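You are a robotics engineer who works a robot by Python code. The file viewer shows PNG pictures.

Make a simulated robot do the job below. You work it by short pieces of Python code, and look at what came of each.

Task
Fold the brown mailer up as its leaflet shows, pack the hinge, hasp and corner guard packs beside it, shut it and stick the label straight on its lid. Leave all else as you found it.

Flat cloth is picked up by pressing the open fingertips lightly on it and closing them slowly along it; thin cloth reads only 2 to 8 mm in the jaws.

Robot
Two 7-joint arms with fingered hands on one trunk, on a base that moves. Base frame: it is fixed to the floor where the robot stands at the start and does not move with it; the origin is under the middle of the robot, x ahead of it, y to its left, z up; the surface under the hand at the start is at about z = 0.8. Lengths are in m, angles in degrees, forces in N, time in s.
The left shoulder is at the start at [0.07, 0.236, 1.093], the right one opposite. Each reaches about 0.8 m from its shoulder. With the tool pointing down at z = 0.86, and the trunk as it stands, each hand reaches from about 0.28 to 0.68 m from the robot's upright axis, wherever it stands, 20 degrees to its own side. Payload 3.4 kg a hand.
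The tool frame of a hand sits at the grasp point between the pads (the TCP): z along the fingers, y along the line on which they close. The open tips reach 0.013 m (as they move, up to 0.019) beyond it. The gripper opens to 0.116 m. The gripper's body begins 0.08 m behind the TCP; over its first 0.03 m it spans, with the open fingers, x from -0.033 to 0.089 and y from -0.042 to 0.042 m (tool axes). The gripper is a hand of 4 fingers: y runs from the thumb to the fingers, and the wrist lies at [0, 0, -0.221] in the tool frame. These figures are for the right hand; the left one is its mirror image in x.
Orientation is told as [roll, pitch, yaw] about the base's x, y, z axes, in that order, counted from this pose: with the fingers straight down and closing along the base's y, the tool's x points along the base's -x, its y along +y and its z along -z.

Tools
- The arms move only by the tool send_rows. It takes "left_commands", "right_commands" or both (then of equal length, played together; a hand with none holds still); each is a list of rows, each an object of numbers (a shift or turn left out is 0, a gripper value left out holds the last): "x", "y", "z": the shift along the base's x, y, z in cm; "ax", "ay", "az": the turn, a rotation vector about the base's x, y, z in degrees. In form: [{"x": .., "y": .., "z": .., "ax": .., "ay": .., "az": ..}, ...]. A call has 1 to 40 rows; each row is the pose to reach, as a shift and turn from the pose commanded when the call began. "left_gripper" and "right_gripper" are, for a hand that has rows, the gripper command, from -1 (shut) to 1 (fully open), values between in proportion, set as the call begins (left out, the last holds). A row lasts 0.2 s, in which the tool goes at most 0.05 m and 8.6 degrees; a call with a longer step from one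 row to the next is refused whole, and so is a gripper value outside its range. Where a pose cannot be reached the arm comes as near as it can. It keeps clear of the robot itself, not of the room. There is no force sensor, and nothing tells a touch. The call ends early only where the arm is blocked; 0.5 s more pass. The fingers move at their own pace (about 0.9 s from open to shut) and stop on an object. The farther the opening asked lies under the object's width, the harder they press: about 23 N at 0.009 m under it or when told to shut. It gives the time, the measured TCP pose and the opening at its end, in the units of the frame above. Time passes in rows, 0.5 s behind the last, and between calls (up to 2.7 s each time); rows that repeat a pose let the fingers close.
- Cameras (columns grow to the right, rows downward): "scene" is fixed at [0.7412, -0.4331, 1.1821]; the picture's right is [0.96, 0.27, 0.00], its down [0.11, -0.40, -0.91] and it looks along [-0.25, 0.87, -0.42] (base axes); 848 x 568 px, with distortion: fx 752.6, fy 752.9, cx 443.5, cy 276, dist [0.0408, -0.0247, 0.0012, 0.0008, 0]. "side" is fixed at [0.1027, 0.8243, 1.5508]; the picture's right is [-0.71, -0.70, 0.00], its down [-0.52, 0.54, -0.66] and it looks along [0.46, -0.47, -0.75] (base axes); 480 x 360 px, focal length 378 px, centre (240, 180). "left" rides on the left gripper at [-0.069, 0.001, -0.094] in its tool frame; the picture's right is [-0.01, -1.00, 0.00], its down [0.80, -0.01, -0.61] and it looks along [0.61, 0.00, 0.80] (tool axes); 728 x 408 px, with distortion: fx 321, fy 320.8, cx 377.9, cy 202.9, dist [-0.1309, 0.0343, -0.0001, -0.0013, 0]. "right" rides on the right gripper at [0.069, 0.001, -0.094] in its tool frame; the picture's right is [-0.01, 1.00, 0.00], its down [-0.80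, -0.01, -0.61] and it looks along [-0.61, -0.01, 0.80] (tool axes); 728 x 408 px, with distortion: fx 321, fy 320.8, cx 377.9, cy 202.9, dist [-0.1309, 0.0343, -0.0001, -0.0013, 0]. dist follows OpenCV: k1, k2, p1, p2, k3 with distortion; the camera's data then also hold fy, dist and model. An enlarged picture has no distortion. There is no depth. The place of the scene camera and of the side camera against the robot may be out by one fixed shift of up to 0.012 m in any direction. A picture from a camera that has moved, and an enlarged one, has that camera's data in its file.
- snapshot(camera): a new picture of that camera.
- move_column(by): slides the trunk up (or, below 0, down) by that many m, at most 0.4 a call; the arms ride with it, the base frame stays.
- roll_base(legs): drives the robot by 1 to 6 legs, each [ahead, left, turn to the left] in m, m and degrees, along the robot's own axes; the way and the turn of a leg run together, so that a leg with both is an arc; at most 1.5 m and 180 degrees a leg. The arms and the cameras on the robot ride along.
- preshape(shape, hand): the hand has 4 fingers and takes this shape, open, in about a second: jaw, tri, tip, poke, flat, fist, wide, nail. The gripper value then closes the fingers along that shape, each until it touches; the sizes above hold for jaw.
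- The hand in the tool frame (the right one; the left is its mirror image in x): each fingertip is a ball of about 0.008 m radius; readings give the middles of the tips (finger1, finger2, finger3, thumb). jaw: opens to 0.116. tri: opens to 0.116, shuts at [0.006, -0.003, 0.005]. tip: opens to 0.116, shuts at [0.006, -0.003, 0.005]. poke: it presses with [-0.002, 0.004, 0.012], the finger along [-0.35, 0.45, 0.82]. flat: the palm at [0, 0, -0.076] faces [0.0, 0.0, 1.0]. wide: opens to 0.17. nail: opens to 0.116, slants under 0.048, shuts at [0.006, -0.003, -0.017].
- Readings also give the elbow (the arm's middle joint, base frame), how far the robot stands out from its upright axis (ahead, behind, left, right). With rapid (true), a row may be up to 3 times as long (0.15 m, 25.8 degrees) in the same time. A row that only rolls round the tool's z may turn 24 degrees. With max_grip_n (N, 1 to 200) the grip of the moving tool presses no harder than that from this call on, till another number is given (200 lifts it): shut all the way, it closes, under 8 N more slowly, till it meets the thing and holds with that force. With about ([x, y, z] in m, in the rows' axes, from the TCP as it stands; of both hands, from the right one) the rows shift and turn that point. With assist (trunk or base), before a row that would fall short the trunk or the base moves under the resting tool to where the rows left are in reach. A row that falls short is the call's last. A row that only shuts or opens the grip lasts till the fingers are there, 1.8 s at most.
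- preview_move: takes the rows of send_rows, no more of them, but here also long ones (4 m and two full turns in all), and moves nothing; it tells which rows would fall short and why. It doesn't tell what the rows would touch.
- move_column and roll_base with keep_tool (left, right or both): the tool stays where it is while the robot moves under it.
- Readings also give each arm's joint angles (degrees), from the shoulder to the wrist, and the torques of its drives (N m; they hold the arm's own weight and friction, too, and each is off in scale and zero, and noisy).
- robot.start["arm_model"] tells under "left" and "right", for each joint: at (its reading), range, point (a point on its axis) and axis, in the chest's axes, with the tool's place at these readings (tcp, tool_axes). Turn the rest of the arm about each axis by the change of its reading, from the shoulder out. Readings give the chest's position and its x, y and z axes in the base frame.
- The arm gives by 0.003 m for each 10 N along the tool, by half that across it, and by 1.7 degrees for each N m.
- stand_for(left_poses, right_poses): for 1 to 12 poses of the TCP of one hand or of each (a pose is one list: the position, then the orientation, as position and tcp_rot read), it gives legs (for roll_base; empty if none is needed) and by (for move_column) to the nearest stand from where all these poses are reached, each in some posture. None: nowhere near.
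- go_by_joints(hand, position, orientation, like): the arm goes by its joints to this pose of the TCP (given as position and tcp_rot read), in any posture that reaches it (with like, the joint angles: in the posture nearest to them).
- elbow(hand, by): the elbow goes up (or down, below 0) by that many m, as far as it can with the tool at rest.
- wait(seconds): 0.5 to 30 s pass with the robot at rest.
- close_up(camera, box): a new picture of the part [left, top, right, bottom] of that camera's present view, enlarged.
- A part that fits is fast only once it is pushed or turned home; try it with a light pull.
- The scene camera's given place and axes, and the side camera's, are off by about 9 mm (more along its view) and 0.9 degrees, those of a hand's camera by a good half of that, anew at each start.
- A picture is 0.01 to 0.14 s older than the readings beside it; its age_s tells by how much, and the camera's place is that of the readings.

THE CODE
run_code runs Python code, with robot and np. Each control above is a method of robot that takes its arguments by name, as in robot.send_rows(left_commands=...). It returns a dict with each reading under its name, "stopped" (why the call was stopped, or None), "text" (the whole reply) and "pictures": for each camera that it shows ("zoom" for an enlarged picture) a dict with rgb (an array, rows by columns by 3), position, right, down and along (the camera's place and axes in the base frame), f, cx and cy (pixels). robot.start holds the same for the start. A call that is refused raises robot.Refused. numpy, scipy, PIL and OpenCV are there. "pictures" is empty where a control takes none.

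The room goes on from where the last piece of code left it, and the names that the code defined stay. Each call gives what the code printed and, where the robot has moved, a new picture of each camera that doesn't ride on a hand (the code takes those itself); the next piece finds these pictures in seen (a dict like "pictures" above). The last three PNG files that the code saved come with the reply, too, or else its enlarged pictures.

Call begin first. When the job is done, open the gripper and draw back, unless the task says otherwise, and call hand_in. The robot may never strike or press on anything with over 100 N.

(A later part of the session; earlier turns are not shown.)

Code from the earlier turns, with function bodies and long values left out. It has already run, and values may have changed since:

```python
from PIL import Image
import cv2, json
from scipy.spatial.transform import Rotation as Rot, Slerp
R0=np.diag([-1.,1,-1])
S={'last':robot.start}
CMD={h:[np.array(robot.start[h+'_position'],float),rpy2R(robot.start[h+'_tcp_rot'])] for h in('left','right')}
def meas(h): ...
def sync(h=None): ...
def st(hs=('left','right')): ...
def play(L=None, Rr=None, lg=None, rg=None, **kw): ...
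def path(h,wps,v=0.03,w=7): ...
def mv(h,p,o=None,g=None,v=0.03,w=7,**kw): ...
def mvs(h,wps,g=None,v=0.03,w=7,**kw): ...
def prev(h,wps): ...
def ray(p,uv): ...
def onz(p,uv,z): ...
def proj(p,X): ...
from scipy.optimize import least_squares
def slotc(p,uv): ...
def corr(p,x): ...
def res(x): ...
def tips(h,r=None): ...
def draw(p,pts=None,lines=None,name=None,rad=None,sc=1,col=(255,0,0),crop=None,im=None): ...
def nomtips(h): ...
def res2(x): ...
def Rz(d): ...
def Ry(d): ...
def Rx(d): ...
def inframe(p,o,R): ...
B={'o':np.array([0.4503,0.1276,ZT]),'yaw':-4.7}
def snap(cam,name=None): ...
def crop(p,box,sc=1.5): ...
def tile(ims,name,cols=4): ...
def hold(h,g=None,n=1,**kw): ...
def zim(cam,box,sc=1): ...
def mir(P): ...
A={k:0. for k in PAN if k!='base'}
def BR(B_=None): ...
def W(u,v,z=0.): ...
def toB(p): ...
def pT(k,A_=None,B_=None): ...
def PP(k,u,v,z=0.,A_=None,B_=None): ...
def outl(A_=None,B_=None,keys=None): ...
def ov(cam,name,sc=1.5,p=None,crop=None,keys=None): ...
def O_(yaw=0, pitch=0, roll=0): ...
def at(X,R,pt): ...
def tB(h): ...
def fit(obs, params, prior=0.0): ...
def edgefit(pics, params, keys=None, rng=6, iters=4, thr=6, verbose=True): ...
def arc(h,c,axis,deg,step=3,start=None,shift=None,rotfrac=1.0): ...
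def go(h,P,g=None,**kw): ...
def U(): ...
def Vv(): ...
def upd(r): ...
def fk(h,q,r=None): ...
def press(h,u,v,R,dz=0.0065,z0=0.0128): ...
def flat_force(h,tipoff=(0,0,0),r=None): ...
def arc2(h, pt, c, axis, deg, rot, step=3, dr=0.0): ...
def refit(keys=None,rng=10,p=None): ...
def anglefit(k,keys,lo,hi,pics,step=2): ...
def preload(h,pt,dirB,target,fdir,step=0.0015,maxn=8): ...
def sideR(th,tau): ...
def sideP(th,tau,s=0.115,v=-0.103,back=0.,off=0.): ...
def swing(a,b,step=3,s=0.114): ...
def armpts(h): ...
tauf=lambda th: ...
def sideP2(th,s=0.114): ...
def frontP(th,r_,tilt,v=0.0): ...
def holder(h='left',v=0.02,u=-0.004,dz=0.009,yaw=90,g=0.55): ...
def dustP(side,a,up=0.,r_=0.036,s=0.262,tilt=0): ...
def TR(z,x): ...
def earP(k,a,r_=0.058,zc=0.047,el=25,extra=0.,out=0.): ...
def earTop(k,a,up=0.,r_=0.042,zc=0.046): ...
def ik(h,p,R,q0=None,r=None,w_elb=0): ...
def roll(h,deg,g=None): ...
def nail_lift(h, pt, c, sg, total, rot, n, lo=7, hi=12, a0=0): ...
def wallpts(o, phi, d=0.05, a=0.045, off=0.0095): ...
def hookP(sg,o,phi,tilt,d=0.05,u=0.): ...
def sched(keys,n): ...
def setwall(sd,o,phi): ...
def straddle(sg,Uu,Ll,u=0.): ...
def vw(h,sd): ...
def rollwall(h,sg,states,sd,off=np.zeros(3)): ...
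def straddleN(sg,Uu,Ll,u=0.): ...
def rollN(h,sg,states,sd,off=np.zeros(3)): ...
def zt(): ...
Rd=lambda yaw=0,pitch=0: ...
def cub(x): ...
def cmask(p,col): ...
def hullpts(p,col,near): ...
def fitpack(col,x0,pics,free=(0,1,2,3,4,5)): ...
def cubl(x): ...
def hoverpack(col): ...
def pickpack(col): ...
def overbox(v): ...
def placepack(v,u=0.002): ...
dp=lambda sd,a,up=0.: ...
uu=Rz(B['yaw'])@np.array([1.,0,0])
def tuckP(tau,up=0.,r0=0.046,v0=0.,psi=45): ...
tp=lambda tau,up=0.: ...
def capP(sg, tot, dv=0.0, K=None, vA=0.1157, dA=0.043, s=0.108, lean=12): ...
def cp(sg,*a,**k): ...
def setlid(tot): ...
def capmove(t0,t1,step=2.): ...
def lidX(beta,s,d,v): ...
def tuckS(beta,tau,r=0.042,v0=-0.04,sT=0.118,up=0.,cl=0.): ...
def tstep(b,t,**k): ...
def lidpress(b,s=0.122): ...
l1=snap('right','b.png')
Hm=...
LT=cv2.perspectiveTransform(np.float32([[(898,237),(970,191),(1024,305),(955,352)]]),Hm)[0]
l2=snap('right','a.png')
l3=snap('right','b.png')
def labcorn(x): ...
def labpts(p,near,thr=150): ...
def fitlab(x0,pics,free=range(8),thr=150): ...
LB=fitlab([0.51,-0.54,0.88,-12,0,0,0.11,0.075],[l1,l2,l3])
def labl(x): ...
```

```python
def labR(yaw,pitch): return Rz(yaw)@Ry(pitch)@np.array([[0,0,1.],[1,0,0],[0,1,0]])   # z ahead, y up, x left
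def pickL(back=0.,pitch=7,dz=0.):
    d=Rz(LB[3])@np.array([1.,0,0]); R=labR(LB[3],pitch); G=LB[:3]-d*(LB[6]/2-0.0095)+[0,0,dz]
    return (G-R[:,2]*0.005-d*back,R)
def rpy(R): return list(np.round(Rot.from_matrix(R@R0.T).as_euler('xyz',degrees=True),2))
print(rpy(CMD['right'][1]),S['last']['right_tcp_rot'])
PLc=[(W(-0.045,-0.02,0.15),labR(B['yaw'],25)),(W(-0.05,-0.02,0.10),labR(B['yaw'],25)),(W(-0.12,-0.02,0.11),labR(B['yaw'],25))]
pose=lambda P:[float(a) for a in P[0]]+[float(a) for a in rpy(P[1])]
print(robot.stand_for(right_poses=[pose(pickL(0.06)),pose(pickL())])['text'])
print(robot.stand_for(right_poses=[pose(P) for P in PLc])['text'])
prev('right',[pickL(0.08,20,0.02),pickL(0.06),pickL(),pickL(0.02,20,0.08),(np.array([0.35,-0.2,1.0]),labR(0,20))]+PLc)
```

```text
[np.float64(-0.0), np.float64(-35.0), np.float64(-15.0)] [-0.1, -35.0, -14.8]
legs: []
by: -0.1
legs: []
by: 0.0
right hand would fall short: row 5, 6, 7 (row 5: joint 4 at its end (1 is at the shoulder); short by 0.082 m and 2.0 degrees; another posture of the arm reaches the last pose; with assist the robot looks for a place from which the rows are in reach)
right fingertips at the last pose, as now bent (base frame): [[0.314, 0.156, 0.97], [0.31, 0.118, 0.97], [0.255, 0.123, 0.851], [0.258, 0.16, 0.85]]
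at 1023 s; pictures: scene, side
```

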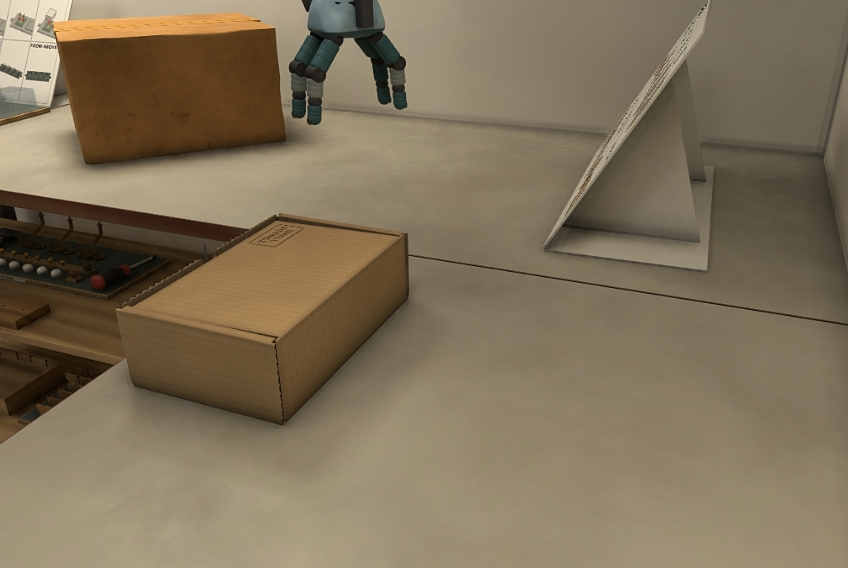

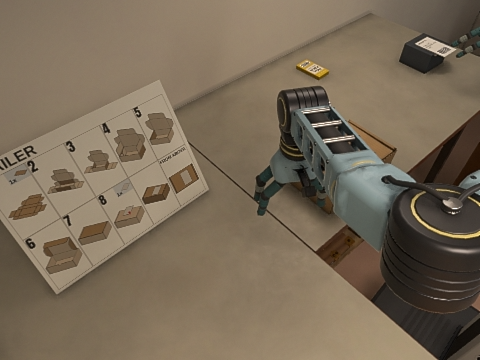

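```python
mv('left',CMD['left'][0]+[0,0,0.08],v=0.03); mv('right',CMD['right'][0]+[0,0,0.08],v=0.03)
upd(robot.move_column(by=-0.08)); sync()
prev('right',[pickL(0.08,20,0.02),pickL(0.06),pickL(),pickL(0.02,20,0.08),(np.array([0.5,-0.3,0.98]),labR(0,20)),(np.array([0.5,-0.05,0.98]),labR(0,25))]+PLc)
mvs('right',[pickL(0.08,20,0.03),pickL(0.05)],g=-0.4,v=0.02); sync('right'); mvs('right',[pickL(0.03)],v=0.006); st(['right'])
l4=snap('right'); draw(l4,lines=labl(LB),col=(255,0,255),name='a.png',sc=1.6); zim('side',(395,25,480,89)).resize((960,720),Image.LANCZOS).save('c.png')
```

```text
right hand would fall short: row 6, 7, 8, 9 (row 6: joint 2, 5 at its end (1 is at the shoulder); short by 0.19 m and 4.0 degrees; the last pose is in reach with the trunk moved by 0.05 m; with assist the robot looks for a place from which the rows are in reach)
right fingertips at the last pose, as now bent (base frame): [[0.314, 0.156, 0.969], [0.31, 0.118, 0.969], [0.255, 0.123, 0.849], [0.258, 0.16, 0.848]]
right [0.3982, -0.5238, 0.8749] [83.3, 0.3, -96.1] gap 0.036 err [ 1.6  0.7 -0.1] q [142.5, 144.5, -144.2, 92.5, 148.9, -21.2, -104.0] elb [-0.0733, -0.3464, 0.9823]
at 1032 s; pictures: scene, side, a.png, c.png
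```

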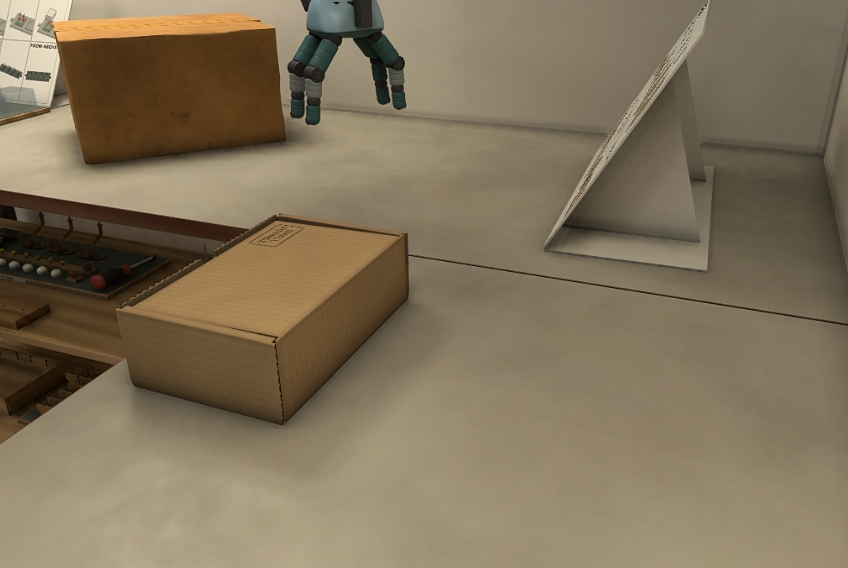

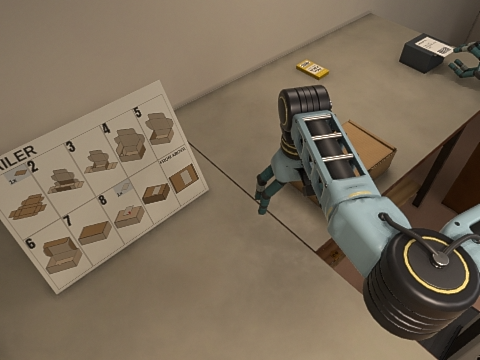

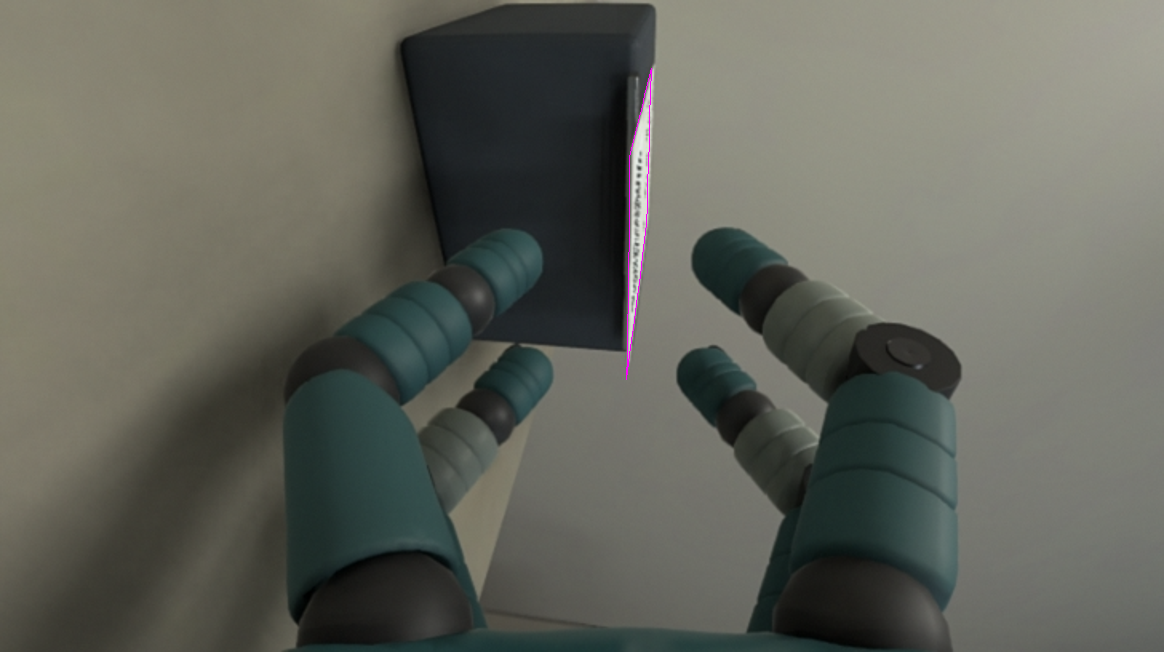

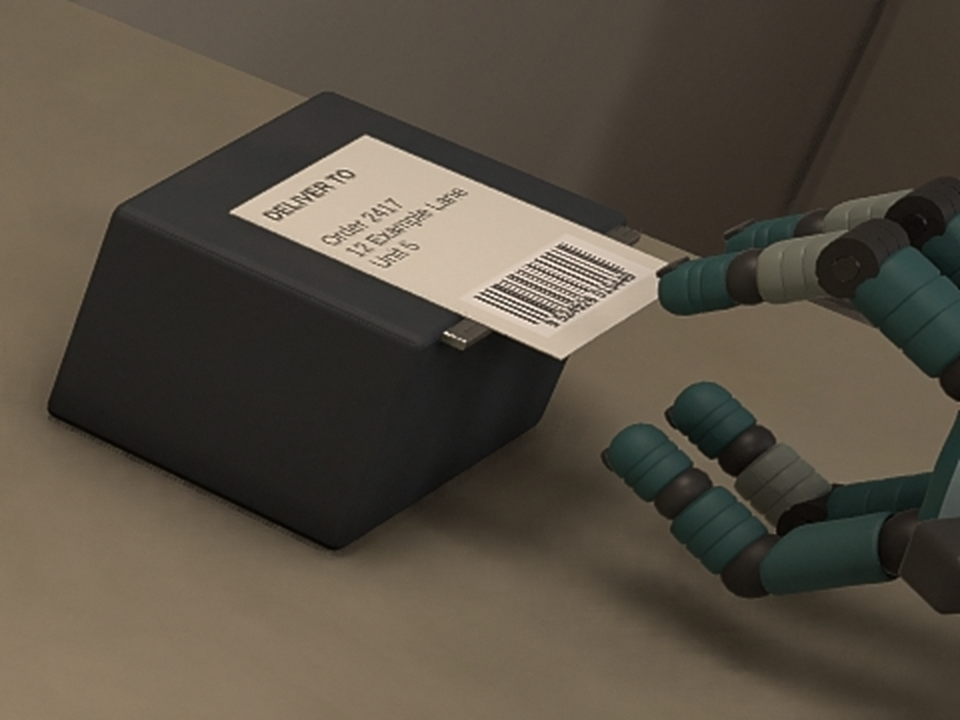

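```python
sync('right'); mvs('right',[pickL(0.0)],v=0.004); st(['right']); e=meas('right')[0]-CMD['right'][0]
if np.linalg.norm(e)>0.001: sync('right'); mvs('right',[pickL(0.0)],v=0.003); st(['right'])
hold('right',-0.8,3); i0=draw(snap('right'),lines=labl(LB),col=(255,0,255))
r=hold('right',-1,4,max_grip_n=20); print(r['right_finger_gap'],np.round(tips('right'),4))
i1=draw(snap('right'),lines=labl(LB),col=(255,0,255)); tile([i0,i1],'a.png',2); zim('side',(395,25,480,89)).resize((960,720),Image.LANCZOS).save('c.png')
```

```text
right [0.4266, -0.528, 0.8743] [82.9, -0.1, -96.2] gap 0.036 err [ 0.2 -0.3 -0.7] q [149.6, 143.3, -146.7, 88.8, 139.0, -20.8, -96.2] elb [-0.0503, -0.3537, 0.972]
0.0 [[ 0.4329 -0.5097  0.8817]
 [ 0.4284 -0.5471  0.8814]
 [ 0.4278 -0.5467  0.8702]
 [ 0.4306 -0.5102  0.8705]]
at 1037 s; pictures: scene, side, a.png, c.png
```

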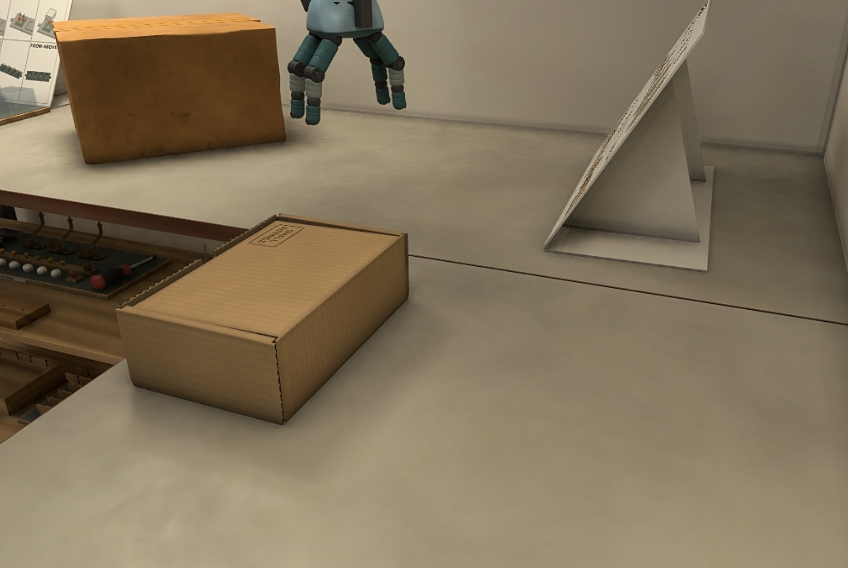

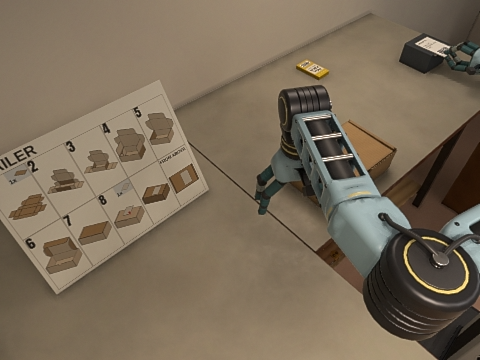

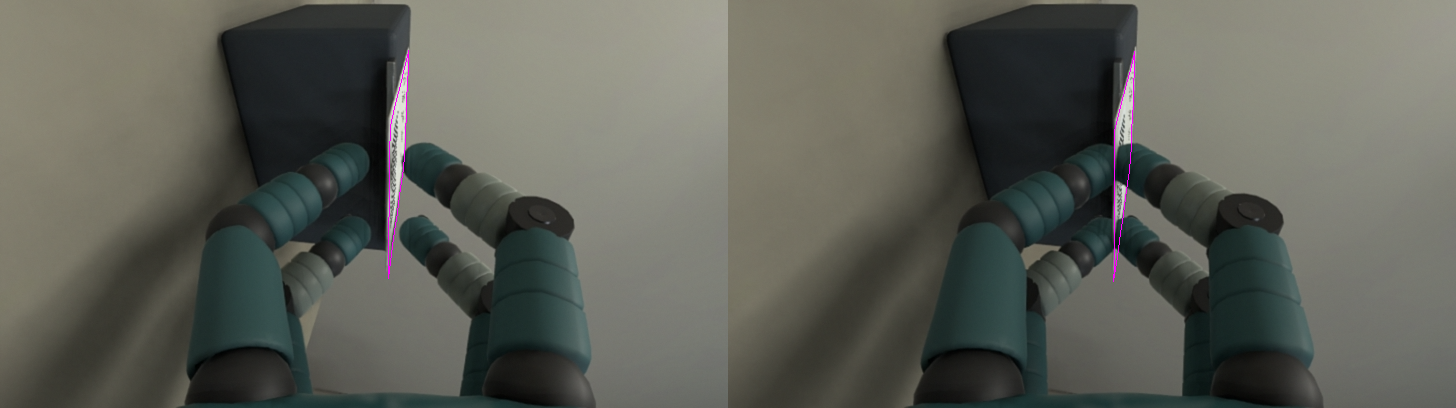

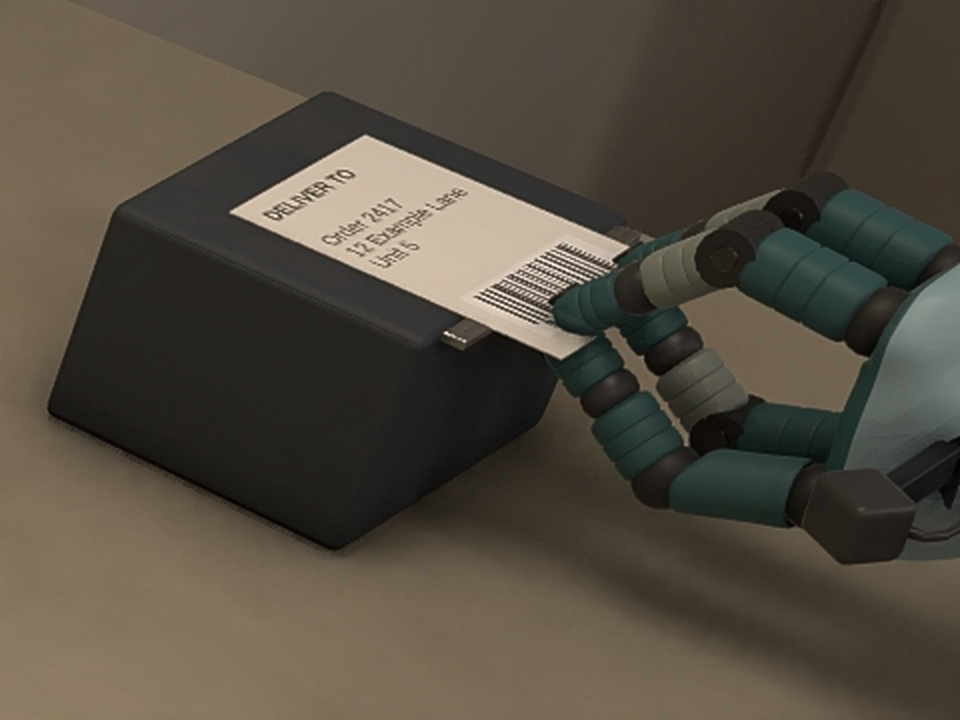

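```python
ims=[];hs=[]
for dz,back,pit in((0.006,0.,8),(0.015,-0.001,12),(0.03,-0.004,18)):
    r=mvs('right',[pickL(back,pit,dz)],v=0.003,w=2); print(dz,flat_force('right'),np.round((meas('right')[0]-CMD['right'][0])*1000,1))
    ims.append(zim('side',(395,15,480,79))); hs.append(crop(snap('right'),(150,0,630,360),1))
tile(ims+hs,'a.png',3)
```

```text
0.006 [-0.3  0.1 -2. ] [-0.8 -0.4 -0.8]
0.015 [-0.1 -0.4 -0.4] [-1.1  0.4  0.8]
0.03 [-0.2 -0.8 -0.7] [-0.7 -2.4 -1.1]
at 1042 s; pictures: scene, side, a.png
```

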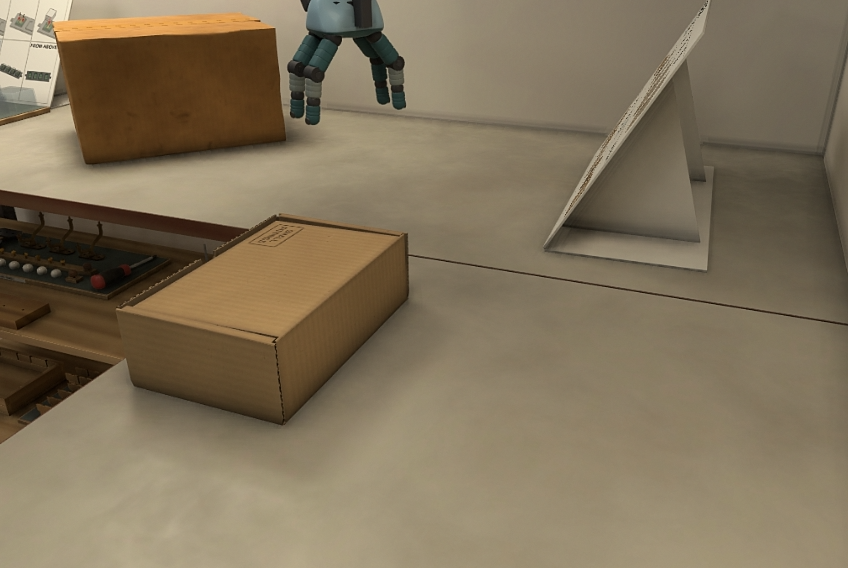

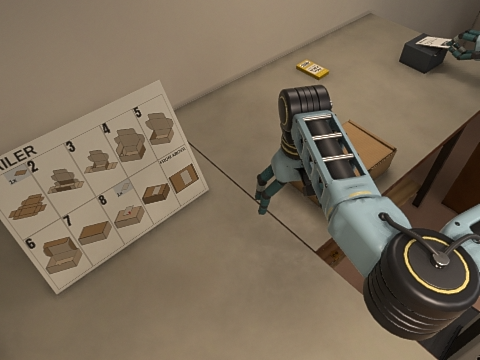

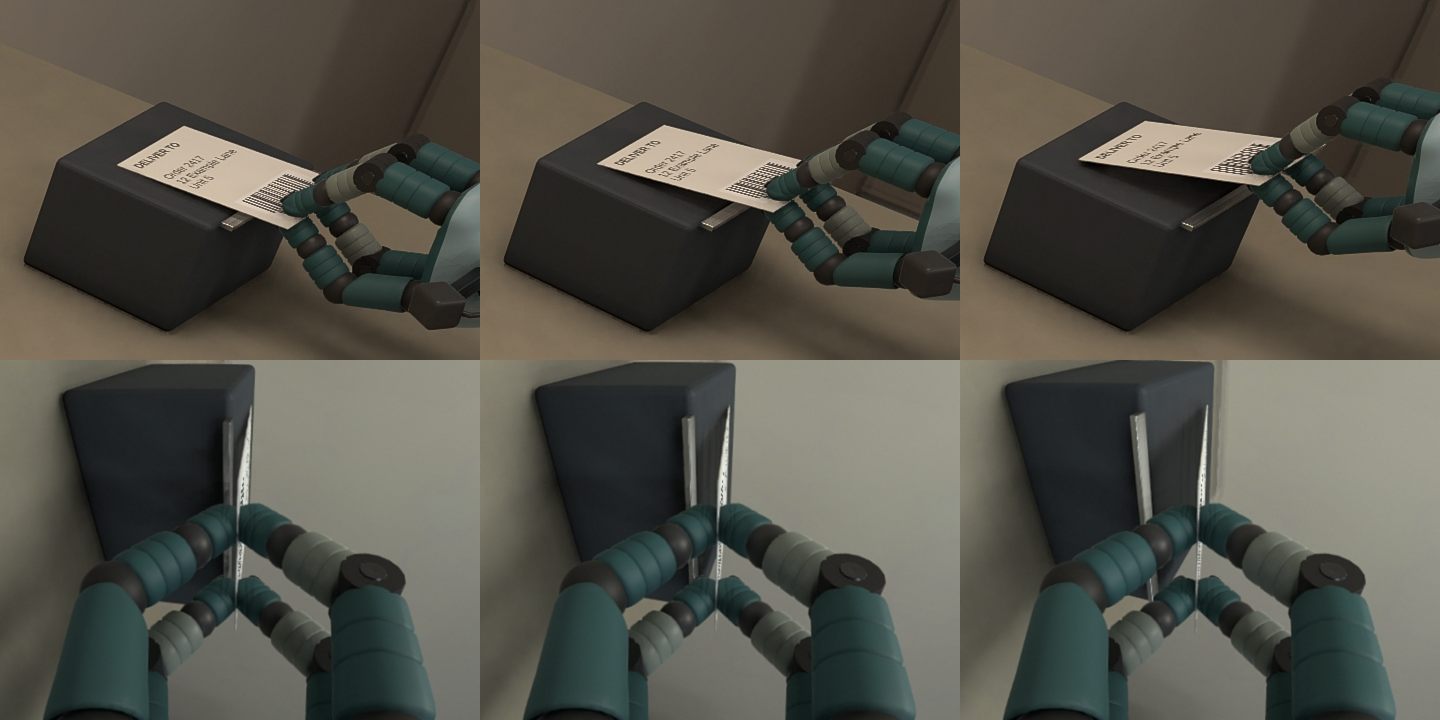

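```python
mvs('right',[pickL(0.0,18,0.06),pickL(0.01,25,0.13)],v=0.01); st(['right'])
i1=zim('side',(395,0,480,64)); i2=crop(snap('right'),(150,0,630,360),1); tile([i1,i2],'a.png',2)
wp=[(np.array([0.42,-0.45,1.03]),labR(0,60)),(np.array([0.40,-0.25,1.03]),labR(0,75)),(W(-0.02,-0.12,0.22),labR(B['yaw'],70)),(W(-0.04,-0.02,0.19),labR(B['yaw'],45)),(W(-0.04,-0.02,0.16),labR(B['yaw'],28)),(W(-0.04,-0.02,0.10),labR(B['yaw'],28)),(W(-0.10,-0.02,0.10),labR(B['yaw'],28))]
prev('right',wp)
```

```text
right [0.4163, -0.5278, 1.0068] [64.9, -0.2, -96.2] gap 0.0 err [-0.6 -1.2  0.3] q [63.0, 118.9, -85.4, 109.4, 145.6, -4.4, -51.3] elb [-0.057, -0.4272, 1.2131]
right hand would fall short: row 7 (row 7: the arm would meet the robot's body; short by 0.028 m and 0.0 degrees; the last pose is in reach with the trunk moved by 0.05 m; with assist the robot looks for a place from which the rows are in reach)
right fingertips at the last pose, as now bent (base frame): [[0.307, 0.154, 0.906], [0.304, 0.117, 0.906], [0.299, 0.117, 0.897], [0.302, 0.154, 0.897]]
at 1045 s; pictures: scene, side, a.png
```

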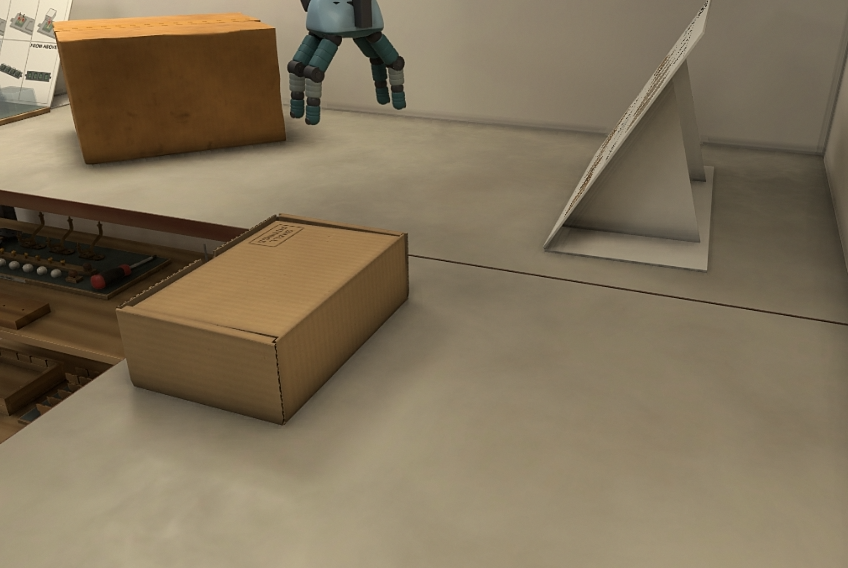

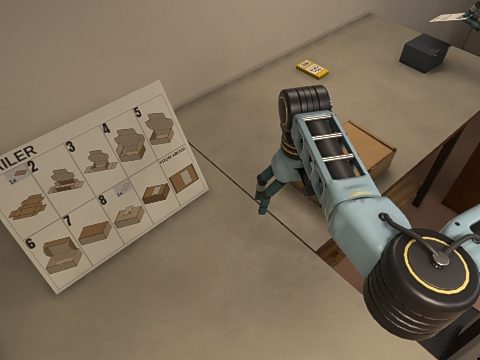

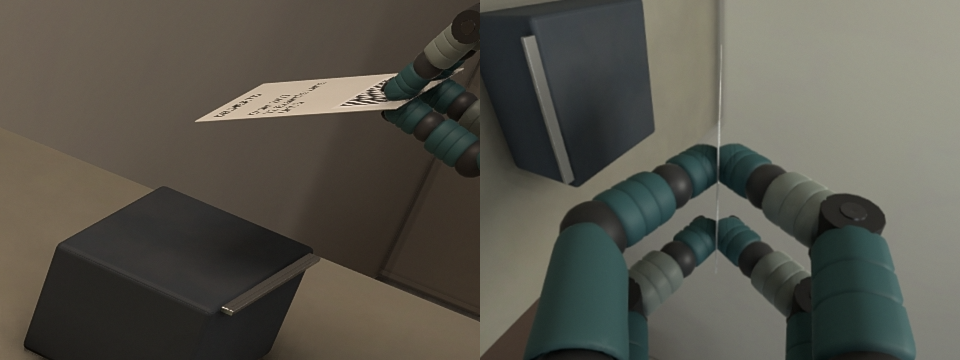

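```python
upd(robot.move_column(by=0.07)); sync()
mvs('right',wp[:4]+[(W(-0.042,-0.02,0.15),labR(B['yaw'],22))],v=0.03,w=6); sync('right')
mvs('left',[(W(0.02,0.2,0.22),O_(110)),(W(0.05,0.075,0.2),O_(90))],g=1,v=0.025); sync('left'); st()
m1=snap('left','a.png'); ms=snap('scene')
prev('right',[(W(-0.042,-0.02,0.11),labR(B['yaw'],20)),(W(-0.08,-0.02,0.11),labR(B['yaw'],20)),(W(-0.08,-0.02,0.17),labR(B['yaw'],35))])
```

```text
left [0.4597, 0.2159, 1.0035] [0.2, 0.2, 84.2] gap 0.115 err [0. 0. 0.] q [104.0, 37.6, -109.2, 95.6, -79.8, 78.5, 49.0] elb [0.2645, 0.4438, 1.2816]
right [0.3588, 0.1314, 0.9521] [67.7, 0.0, -95.8] gap 0.0 err [-0.1  0.4  0. ] q [77.4, -12.3, -120.5, 105.0, 19.1, -114.3, 130.0] elb [0.287, -0.0923, 1.1628]
right hand would fall short: row 2, 3 (row 2: the arm would meet the robot's body; short by 0.005 m and 0.0 degrees; another posture of the arm reaches the last pose; with assist the robot looks for a place from which the rows are in reach)
right fingertips at the last pose, as now bent (base frame): [[0.326, 0.152, 0.976], [0.324, 0.114, 0.975], [0.318, 0.115, 0.967], [0.32, 0.152, 0.968]]
at 1057 s; pictures: scene, side, a.png
```

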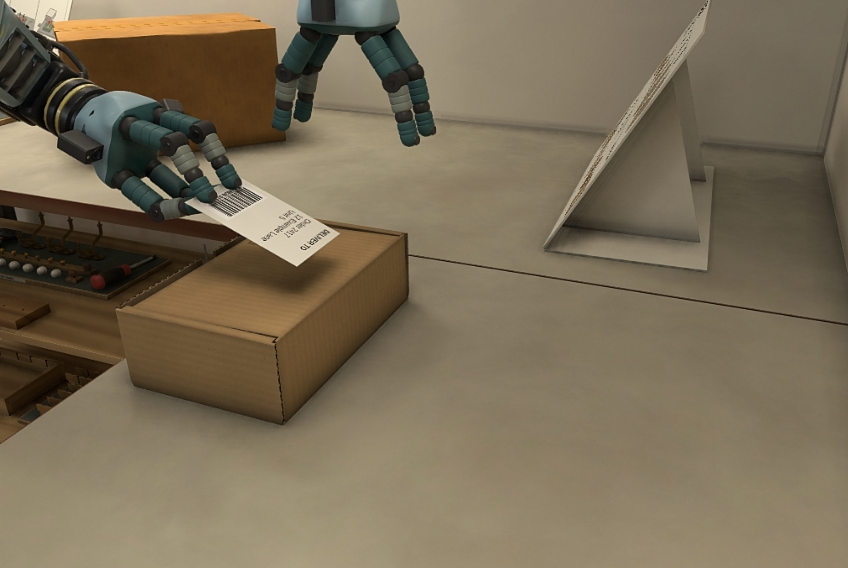

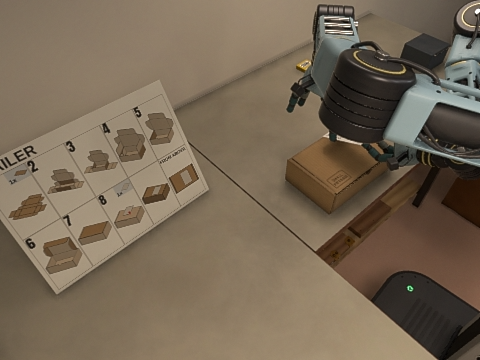

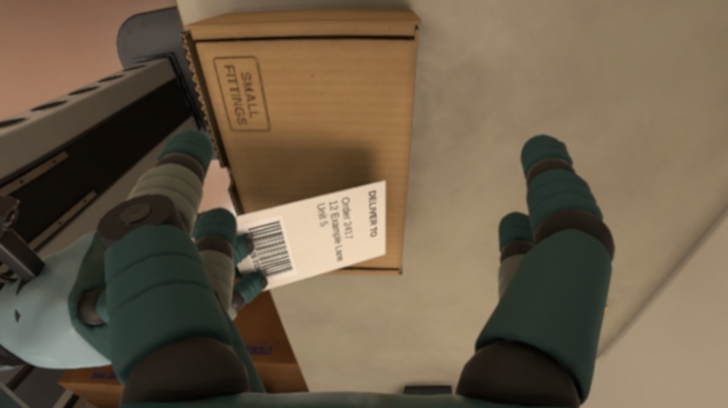

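```python
r=upd(robot.roll_base(legs=[[-0.06,0,0]],keep_tool='both')); print(r['stopped'],r['text'].split('robot x, y, heading')[1][:30]); sync(); st()
prev('right',[(W(-0.042,-0.02,0.11),labR(B['yaw'],20)),(W(-0.08,-0.02,0.11),labR(B['yaw'],20)),(W(-0.08,-0.02,0.17),labR(B['yaw'],35))])
prev('left',[(W(0.055,-0.02,0.085),O_(90))])
m1=snap('left'); ms=snap('scene')
def labInHand():
    p,R=meas('right'); c=p+R@np.array([0,0,0.005+LB[6]/2-0.0095]); e=Rot.from_matrix(np.c_[R[:,2],R[:,0],R[:,1]]).as_euler('ZYX',degrees=True); return np.r_[c,e,LB[6:]]
x=labInHand(); print(np.round(x,4))
top=[[W(0.079,0.1235,0.0765),W(0.079,-0.1235,0.0765),W(-0.079,-0.1235,0.0765),W(-0.079,0.1235,0.0765),W(0.079,0.1235,0.0765)],[W(0.079,0.1125,0.0765),W(-0.079,0.1125,0.0765)],[W(0.079,-0.1125,0.0765),W(-0.079,-0.1125,0.0765)]]
draw(m1,lines=labl(x)+top,col=(0,255,255),sc=3,name='a.png',crop=(150,0,450,320)); draw(ms,lines=labl(x)+top,col=(0,255,255),sc=3,name='b.png',crop=(100,150,430,360))
```

```text
None : [-0.0943, 0.0589, 0.1]
stand
left [0.4616, 0.2171, 1.0035] [0.1, 0.1, 84.2] gap 0.115 err [0. 0. 0.] q [100.5, 29.0, -107.5, 76.3, -78.0, 80.3, 38.8] elb [0.2199, 0.4085, 1.2734]
right [0.3584, 0.1317, 0.9517] [67.8, -0.5, -95.7] gap 0.0 err [0. 0. 0.] q [79.6, -8.6, -119.2, 98.7, 17.8, -104.8, 125.1] elb [0.2367, -0.1099, 1.1743]
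every row is in reach
right fingertips at the last pose, as now bent (base frame): [[0.327, 0.152, 0.976], [0.325, 0.114, 0.975], [0.319, 0.115, 0.967], [0.322, 0.152, 0.968]]
every row is in reach
left fingertips at the last pose, as now bent (base frame): [[0.388, 0.145, 0.884], [0.385, 0.107, 0.883], [0.516, 0.094, 0.884], [0.52, 0.132, 0.884]]
[ 0.407   0.1267  0.9318 -5.904  22.1991 -0.54    0.1145  0.0757]
at 1059 s; pictures: scene, side, a.png, b.png
```

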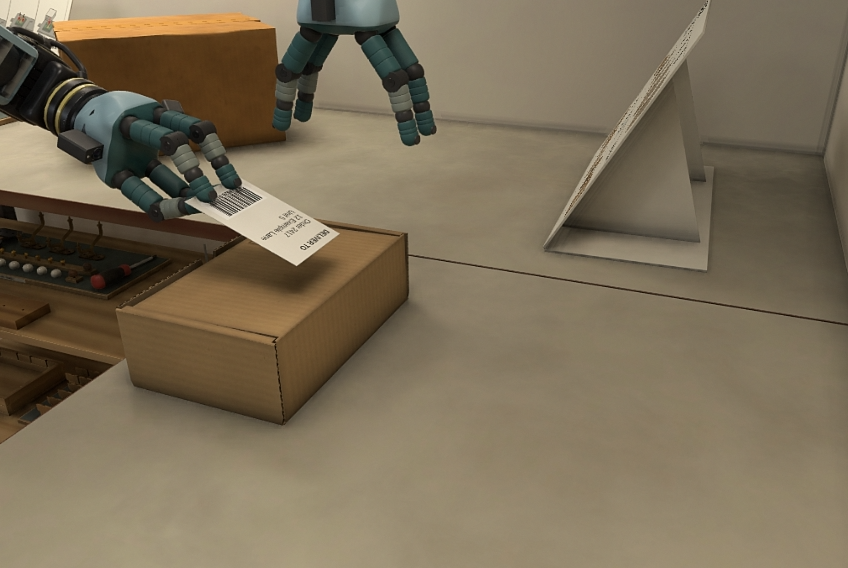

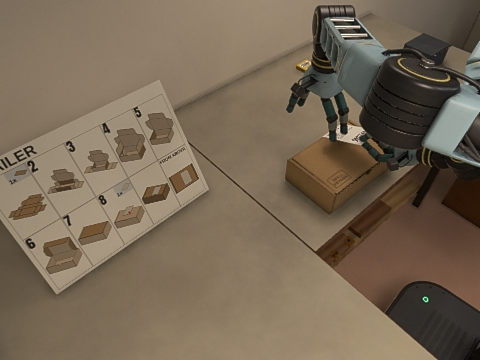

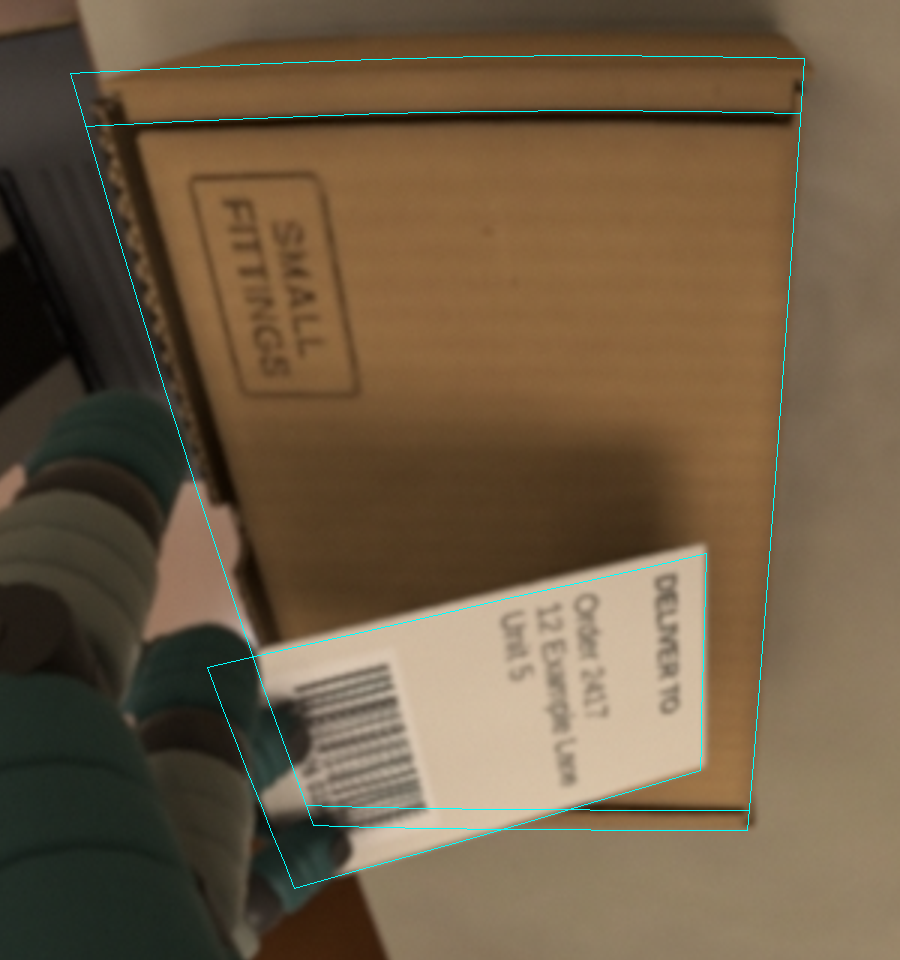

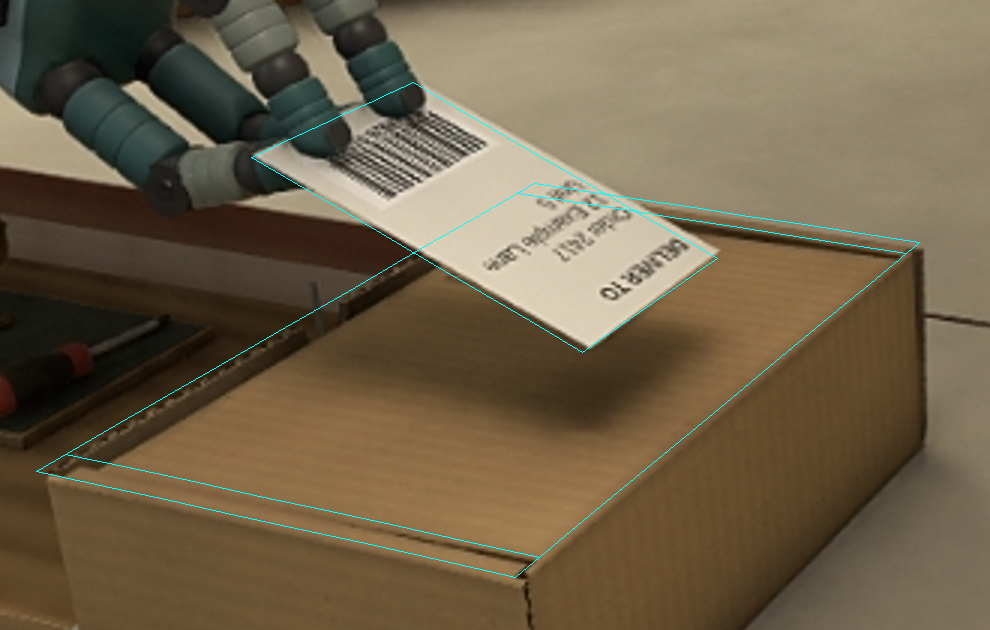

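```python
f3=lambda a,b:((a+0.5)/3-0.5+150,(b+0.5)/3-0.5)
def gp(p,uv,z): return np.array(onz(p,uv,z)).reshape(3)
P_={k:toB(gp(m1,f3(*uv),0.802+z)) for k,(uv,z) in dict(gapL0=((135,124),0.0755),gapL1=((790,119),0.0755),gapR0=((575,806),0.0755),gapR1=((748,809),0.0755),back0=((800,130),0.075),back1=((752,790),0.075),front0=((137,130),0.072),front1=((272,625),0.072)).items()}
for k,v_ in P_.items(): print(k,np.round(v_,4))
ang=lambda a,b:np.degrees(np.arctan2((b-a)[1],(b-a)[0]))
print('yaw from left gap',ang(P_['gapL0'],P_['gapL1']),'back',ang(P_['back1'],P_['back0'])-90,'front',ang(P_['front1'],P_['front0'])-90)
xl=fitlab(labInHand(),[ms],free=(0,1,2,3,4,5),thr=120); print(np.round(toB(xl[:3]),4),np.round(toB(labInHand()[:3]),4))
```

```text
gapL0 [-0.0679  0.1124  0.0755]
gapL1 [0.0769 0.1111 0.0755]
gapR0 [ 0.0176 -0.1115  0.0755]
gapR1 [ 0.0786 -0.1128  0.0755]
back0 [0.0792 0.1088 0.075 ]
back1 [ 0.0795 -0.1032  0.075 ]
front0 [-0.0697  0.1104  0.072 ]
front1 [-0.072  -0.0331  0.072 ]
yaw from left gap -0.4927165583298235 back 0.082152348993219 front -0.9121524696439849
label [  0.5172  -0.0188   1.0274  -0.7451 -12.9563   8.3833   0.1145   0.0757] med 6.61
[ 0.1312 -0.1528  0.2254] [ 0.0071 -0.019   0.1298]
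at 1059 s; pictures: none, as the robot has not moved
```

```python
B['o']=B['o']+uu*0.0015; B['yaw']=-6.05; uu=Rz(B['yaw'])@np.array([1.,0,0]); vv=Rz(B['yaw'])@np.array([0,1.,0])
def layP(zf,pit=20,uf=0.0578,v=-0.0212):
    R=labR(B['yaw'],pit); return (W(uf,v,zf)-R[:,2]*(0.005+LB[6]-0.0095),R)
mvs('right',[layP(0.088)],v=0.006,w=2); sync('right'); mvs('right',[layP(0.080)],v=0.003); st(['right'])
e=meas('right')[0]-CMD['right'][0]
if np.linalg.norm(e)>0.0008: sync('right'); mvs('right',[layP(0.080)],v=0.002); st(['right'])
mv('left',W(0.085,0.02,0.16),O_(90),g=0.2,v=0.015)
tgt=[[W(0.0578,0.0177,0.0755),W(0.0578,-0.0583,0.0755),W(-0.0567,-0.0583,0.073),W(-0.0567,0.0177,0.073),W(0.0578,0.0177,0.0755)]]
i0=draw(snap('left'),lines=tgt,col=(0,255,255),sc=2).crop((200,0,1000,700))
mvs('right',[layP(0.0742)],v=0.002); st(['right']); print(tB('right'))
i1=draw(snap('left'),lines=tgt,col=(0,255,255),sc=2).crop((200,0,1000,700)); tile([i0,i1],'a.png',2)
zim('scene',(100,170,400,370)).save('b.png'); snap('right','c.png')
```

```text
right [0.3556, 0.1287, 0.9206] [70.3, -0.3, -96.3] gap 0.0 err [-0.2 -1.2  1. ] q [74.7, -10.8, -123.7, 93.2, 13.5, -104.8, 128.1] elb [0.2264, -0.0996, 1.1513]
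right [0.355, 0.1304, 0.9193] [70.1, 0.1, -96.2] gap 0.0 err [-0.8  0.5 -0.3] q [74.4, -10.8, -123.7, 93.0, 13.3, -104.4, 128.3] elb [0.2274, -0.0983, 1.1471]
right [0.3548, 0.13, 0.9123] [70.1, 0.2, -96.3] gap 0.0 err [-1.   0.1 -1.5] q [73.6, -11.1, -124.2, 92.1, 12.8, -104.2, 128.6] elb [0.2251, -0.0975, 1.1436]
[[-0.0416 -0.002   0.1142]
 [-0.0403 -0.0401  0.1147]
 [-0.0444 -0.0397  0.1043]
 [-0.0448 -0.0039  0.1045]]
at 1065 s; pictures: scene, side, a.png, b.png, c.png
```

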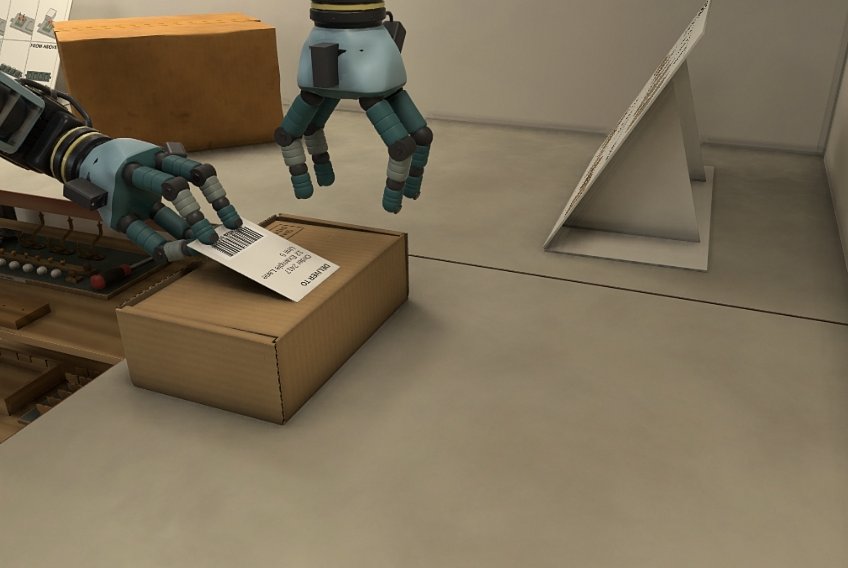

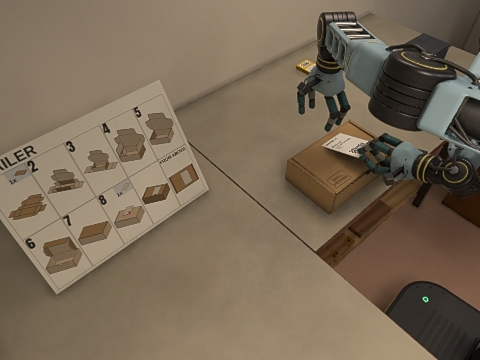

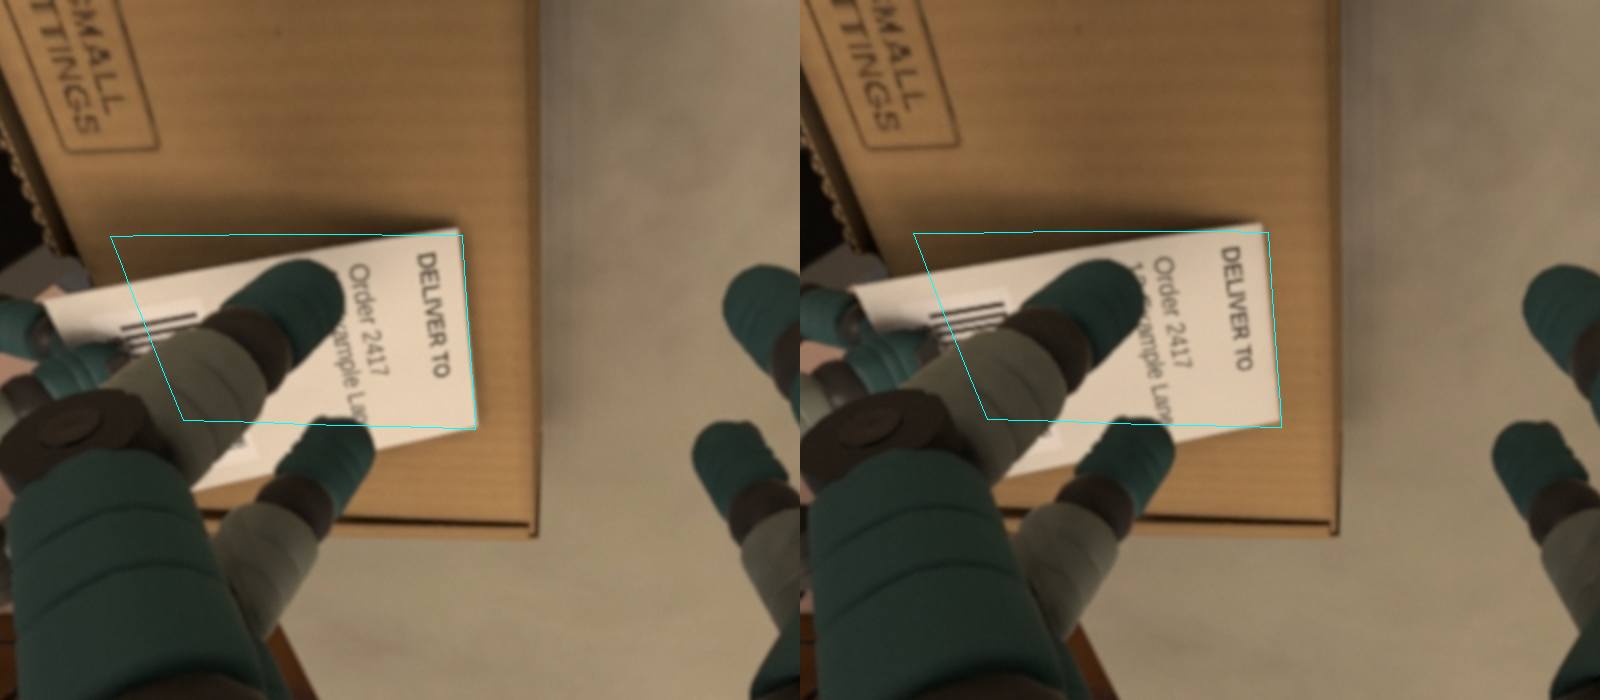

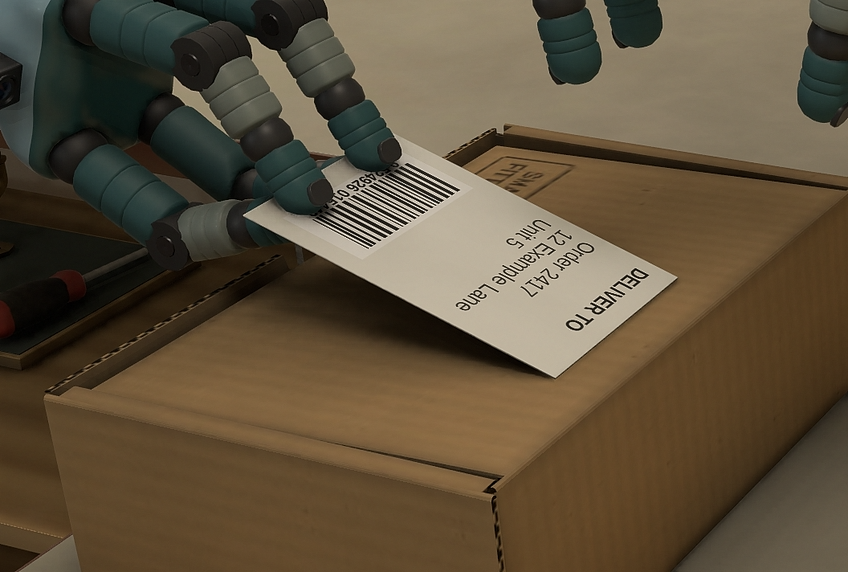

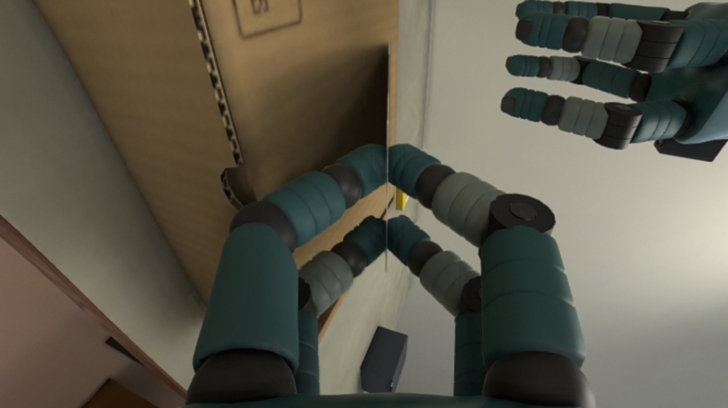

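```python
mvs('right',[layP(0.073)],v=0.002)
tt=np.array(S['last']['left_fingertips']); yy=np.abs(tt[:,1]).mean(); print(yy)
def pin(z,u=0.0525): 
    r=mv('left',W(u+yy,-0.0195,z+0.005),O_(90),v=0.008 if z>0.09 else 0.002); return r
pin(0.11); sync('left'); pin(0.095); print(tB('left')); sync('left')
ims=[]
for z in (0.089,0.086,0.084,0.082):
    r=pin(z); print(z,'give',np.round((meas('left')[0]-CMD['left'][0])*1000,1),np.round(tB('left')[:,2],4),r['left_joint torques'][:4])
    ims.append(zim('right',(330,10,490,100)))
tile(ims,'a.png',2); zim('scene',(180,200,380,334)).save('b.png')
```

```text
0.04285
[[ 0.0515  0.      0.0938]
 [ 0.051  -0.0379  0.0928]
 [ 0.1363 -0.0373  0.0932]
 [ 0.1376  0.0007  0.0936]]
0.089 give [-0.2 -0.8 -1.2] [0.0887 0.0877 0.0881 0.0885] [15.69, 0.06, 3.57, -0.85]
0.086 give [-0.7  1.4  0.8] [0.0879 0.0876 0.087  0.0873] [12.07, 0.19, 2.65, -0.87]
0.084 give [-0.2  1.5  2.4] [0.0876 0.0874 0.0865 0.0867] [11.11, -0.4, 1.86, -0.5]
0.082 give [-0.5  1.5  4.4] [0.087  0.0875 0.0864 0.0866] [9.93, -0.68, 1.47, -0.62]
at 1072 s; pictures: scene, side, a.png, b.png
```

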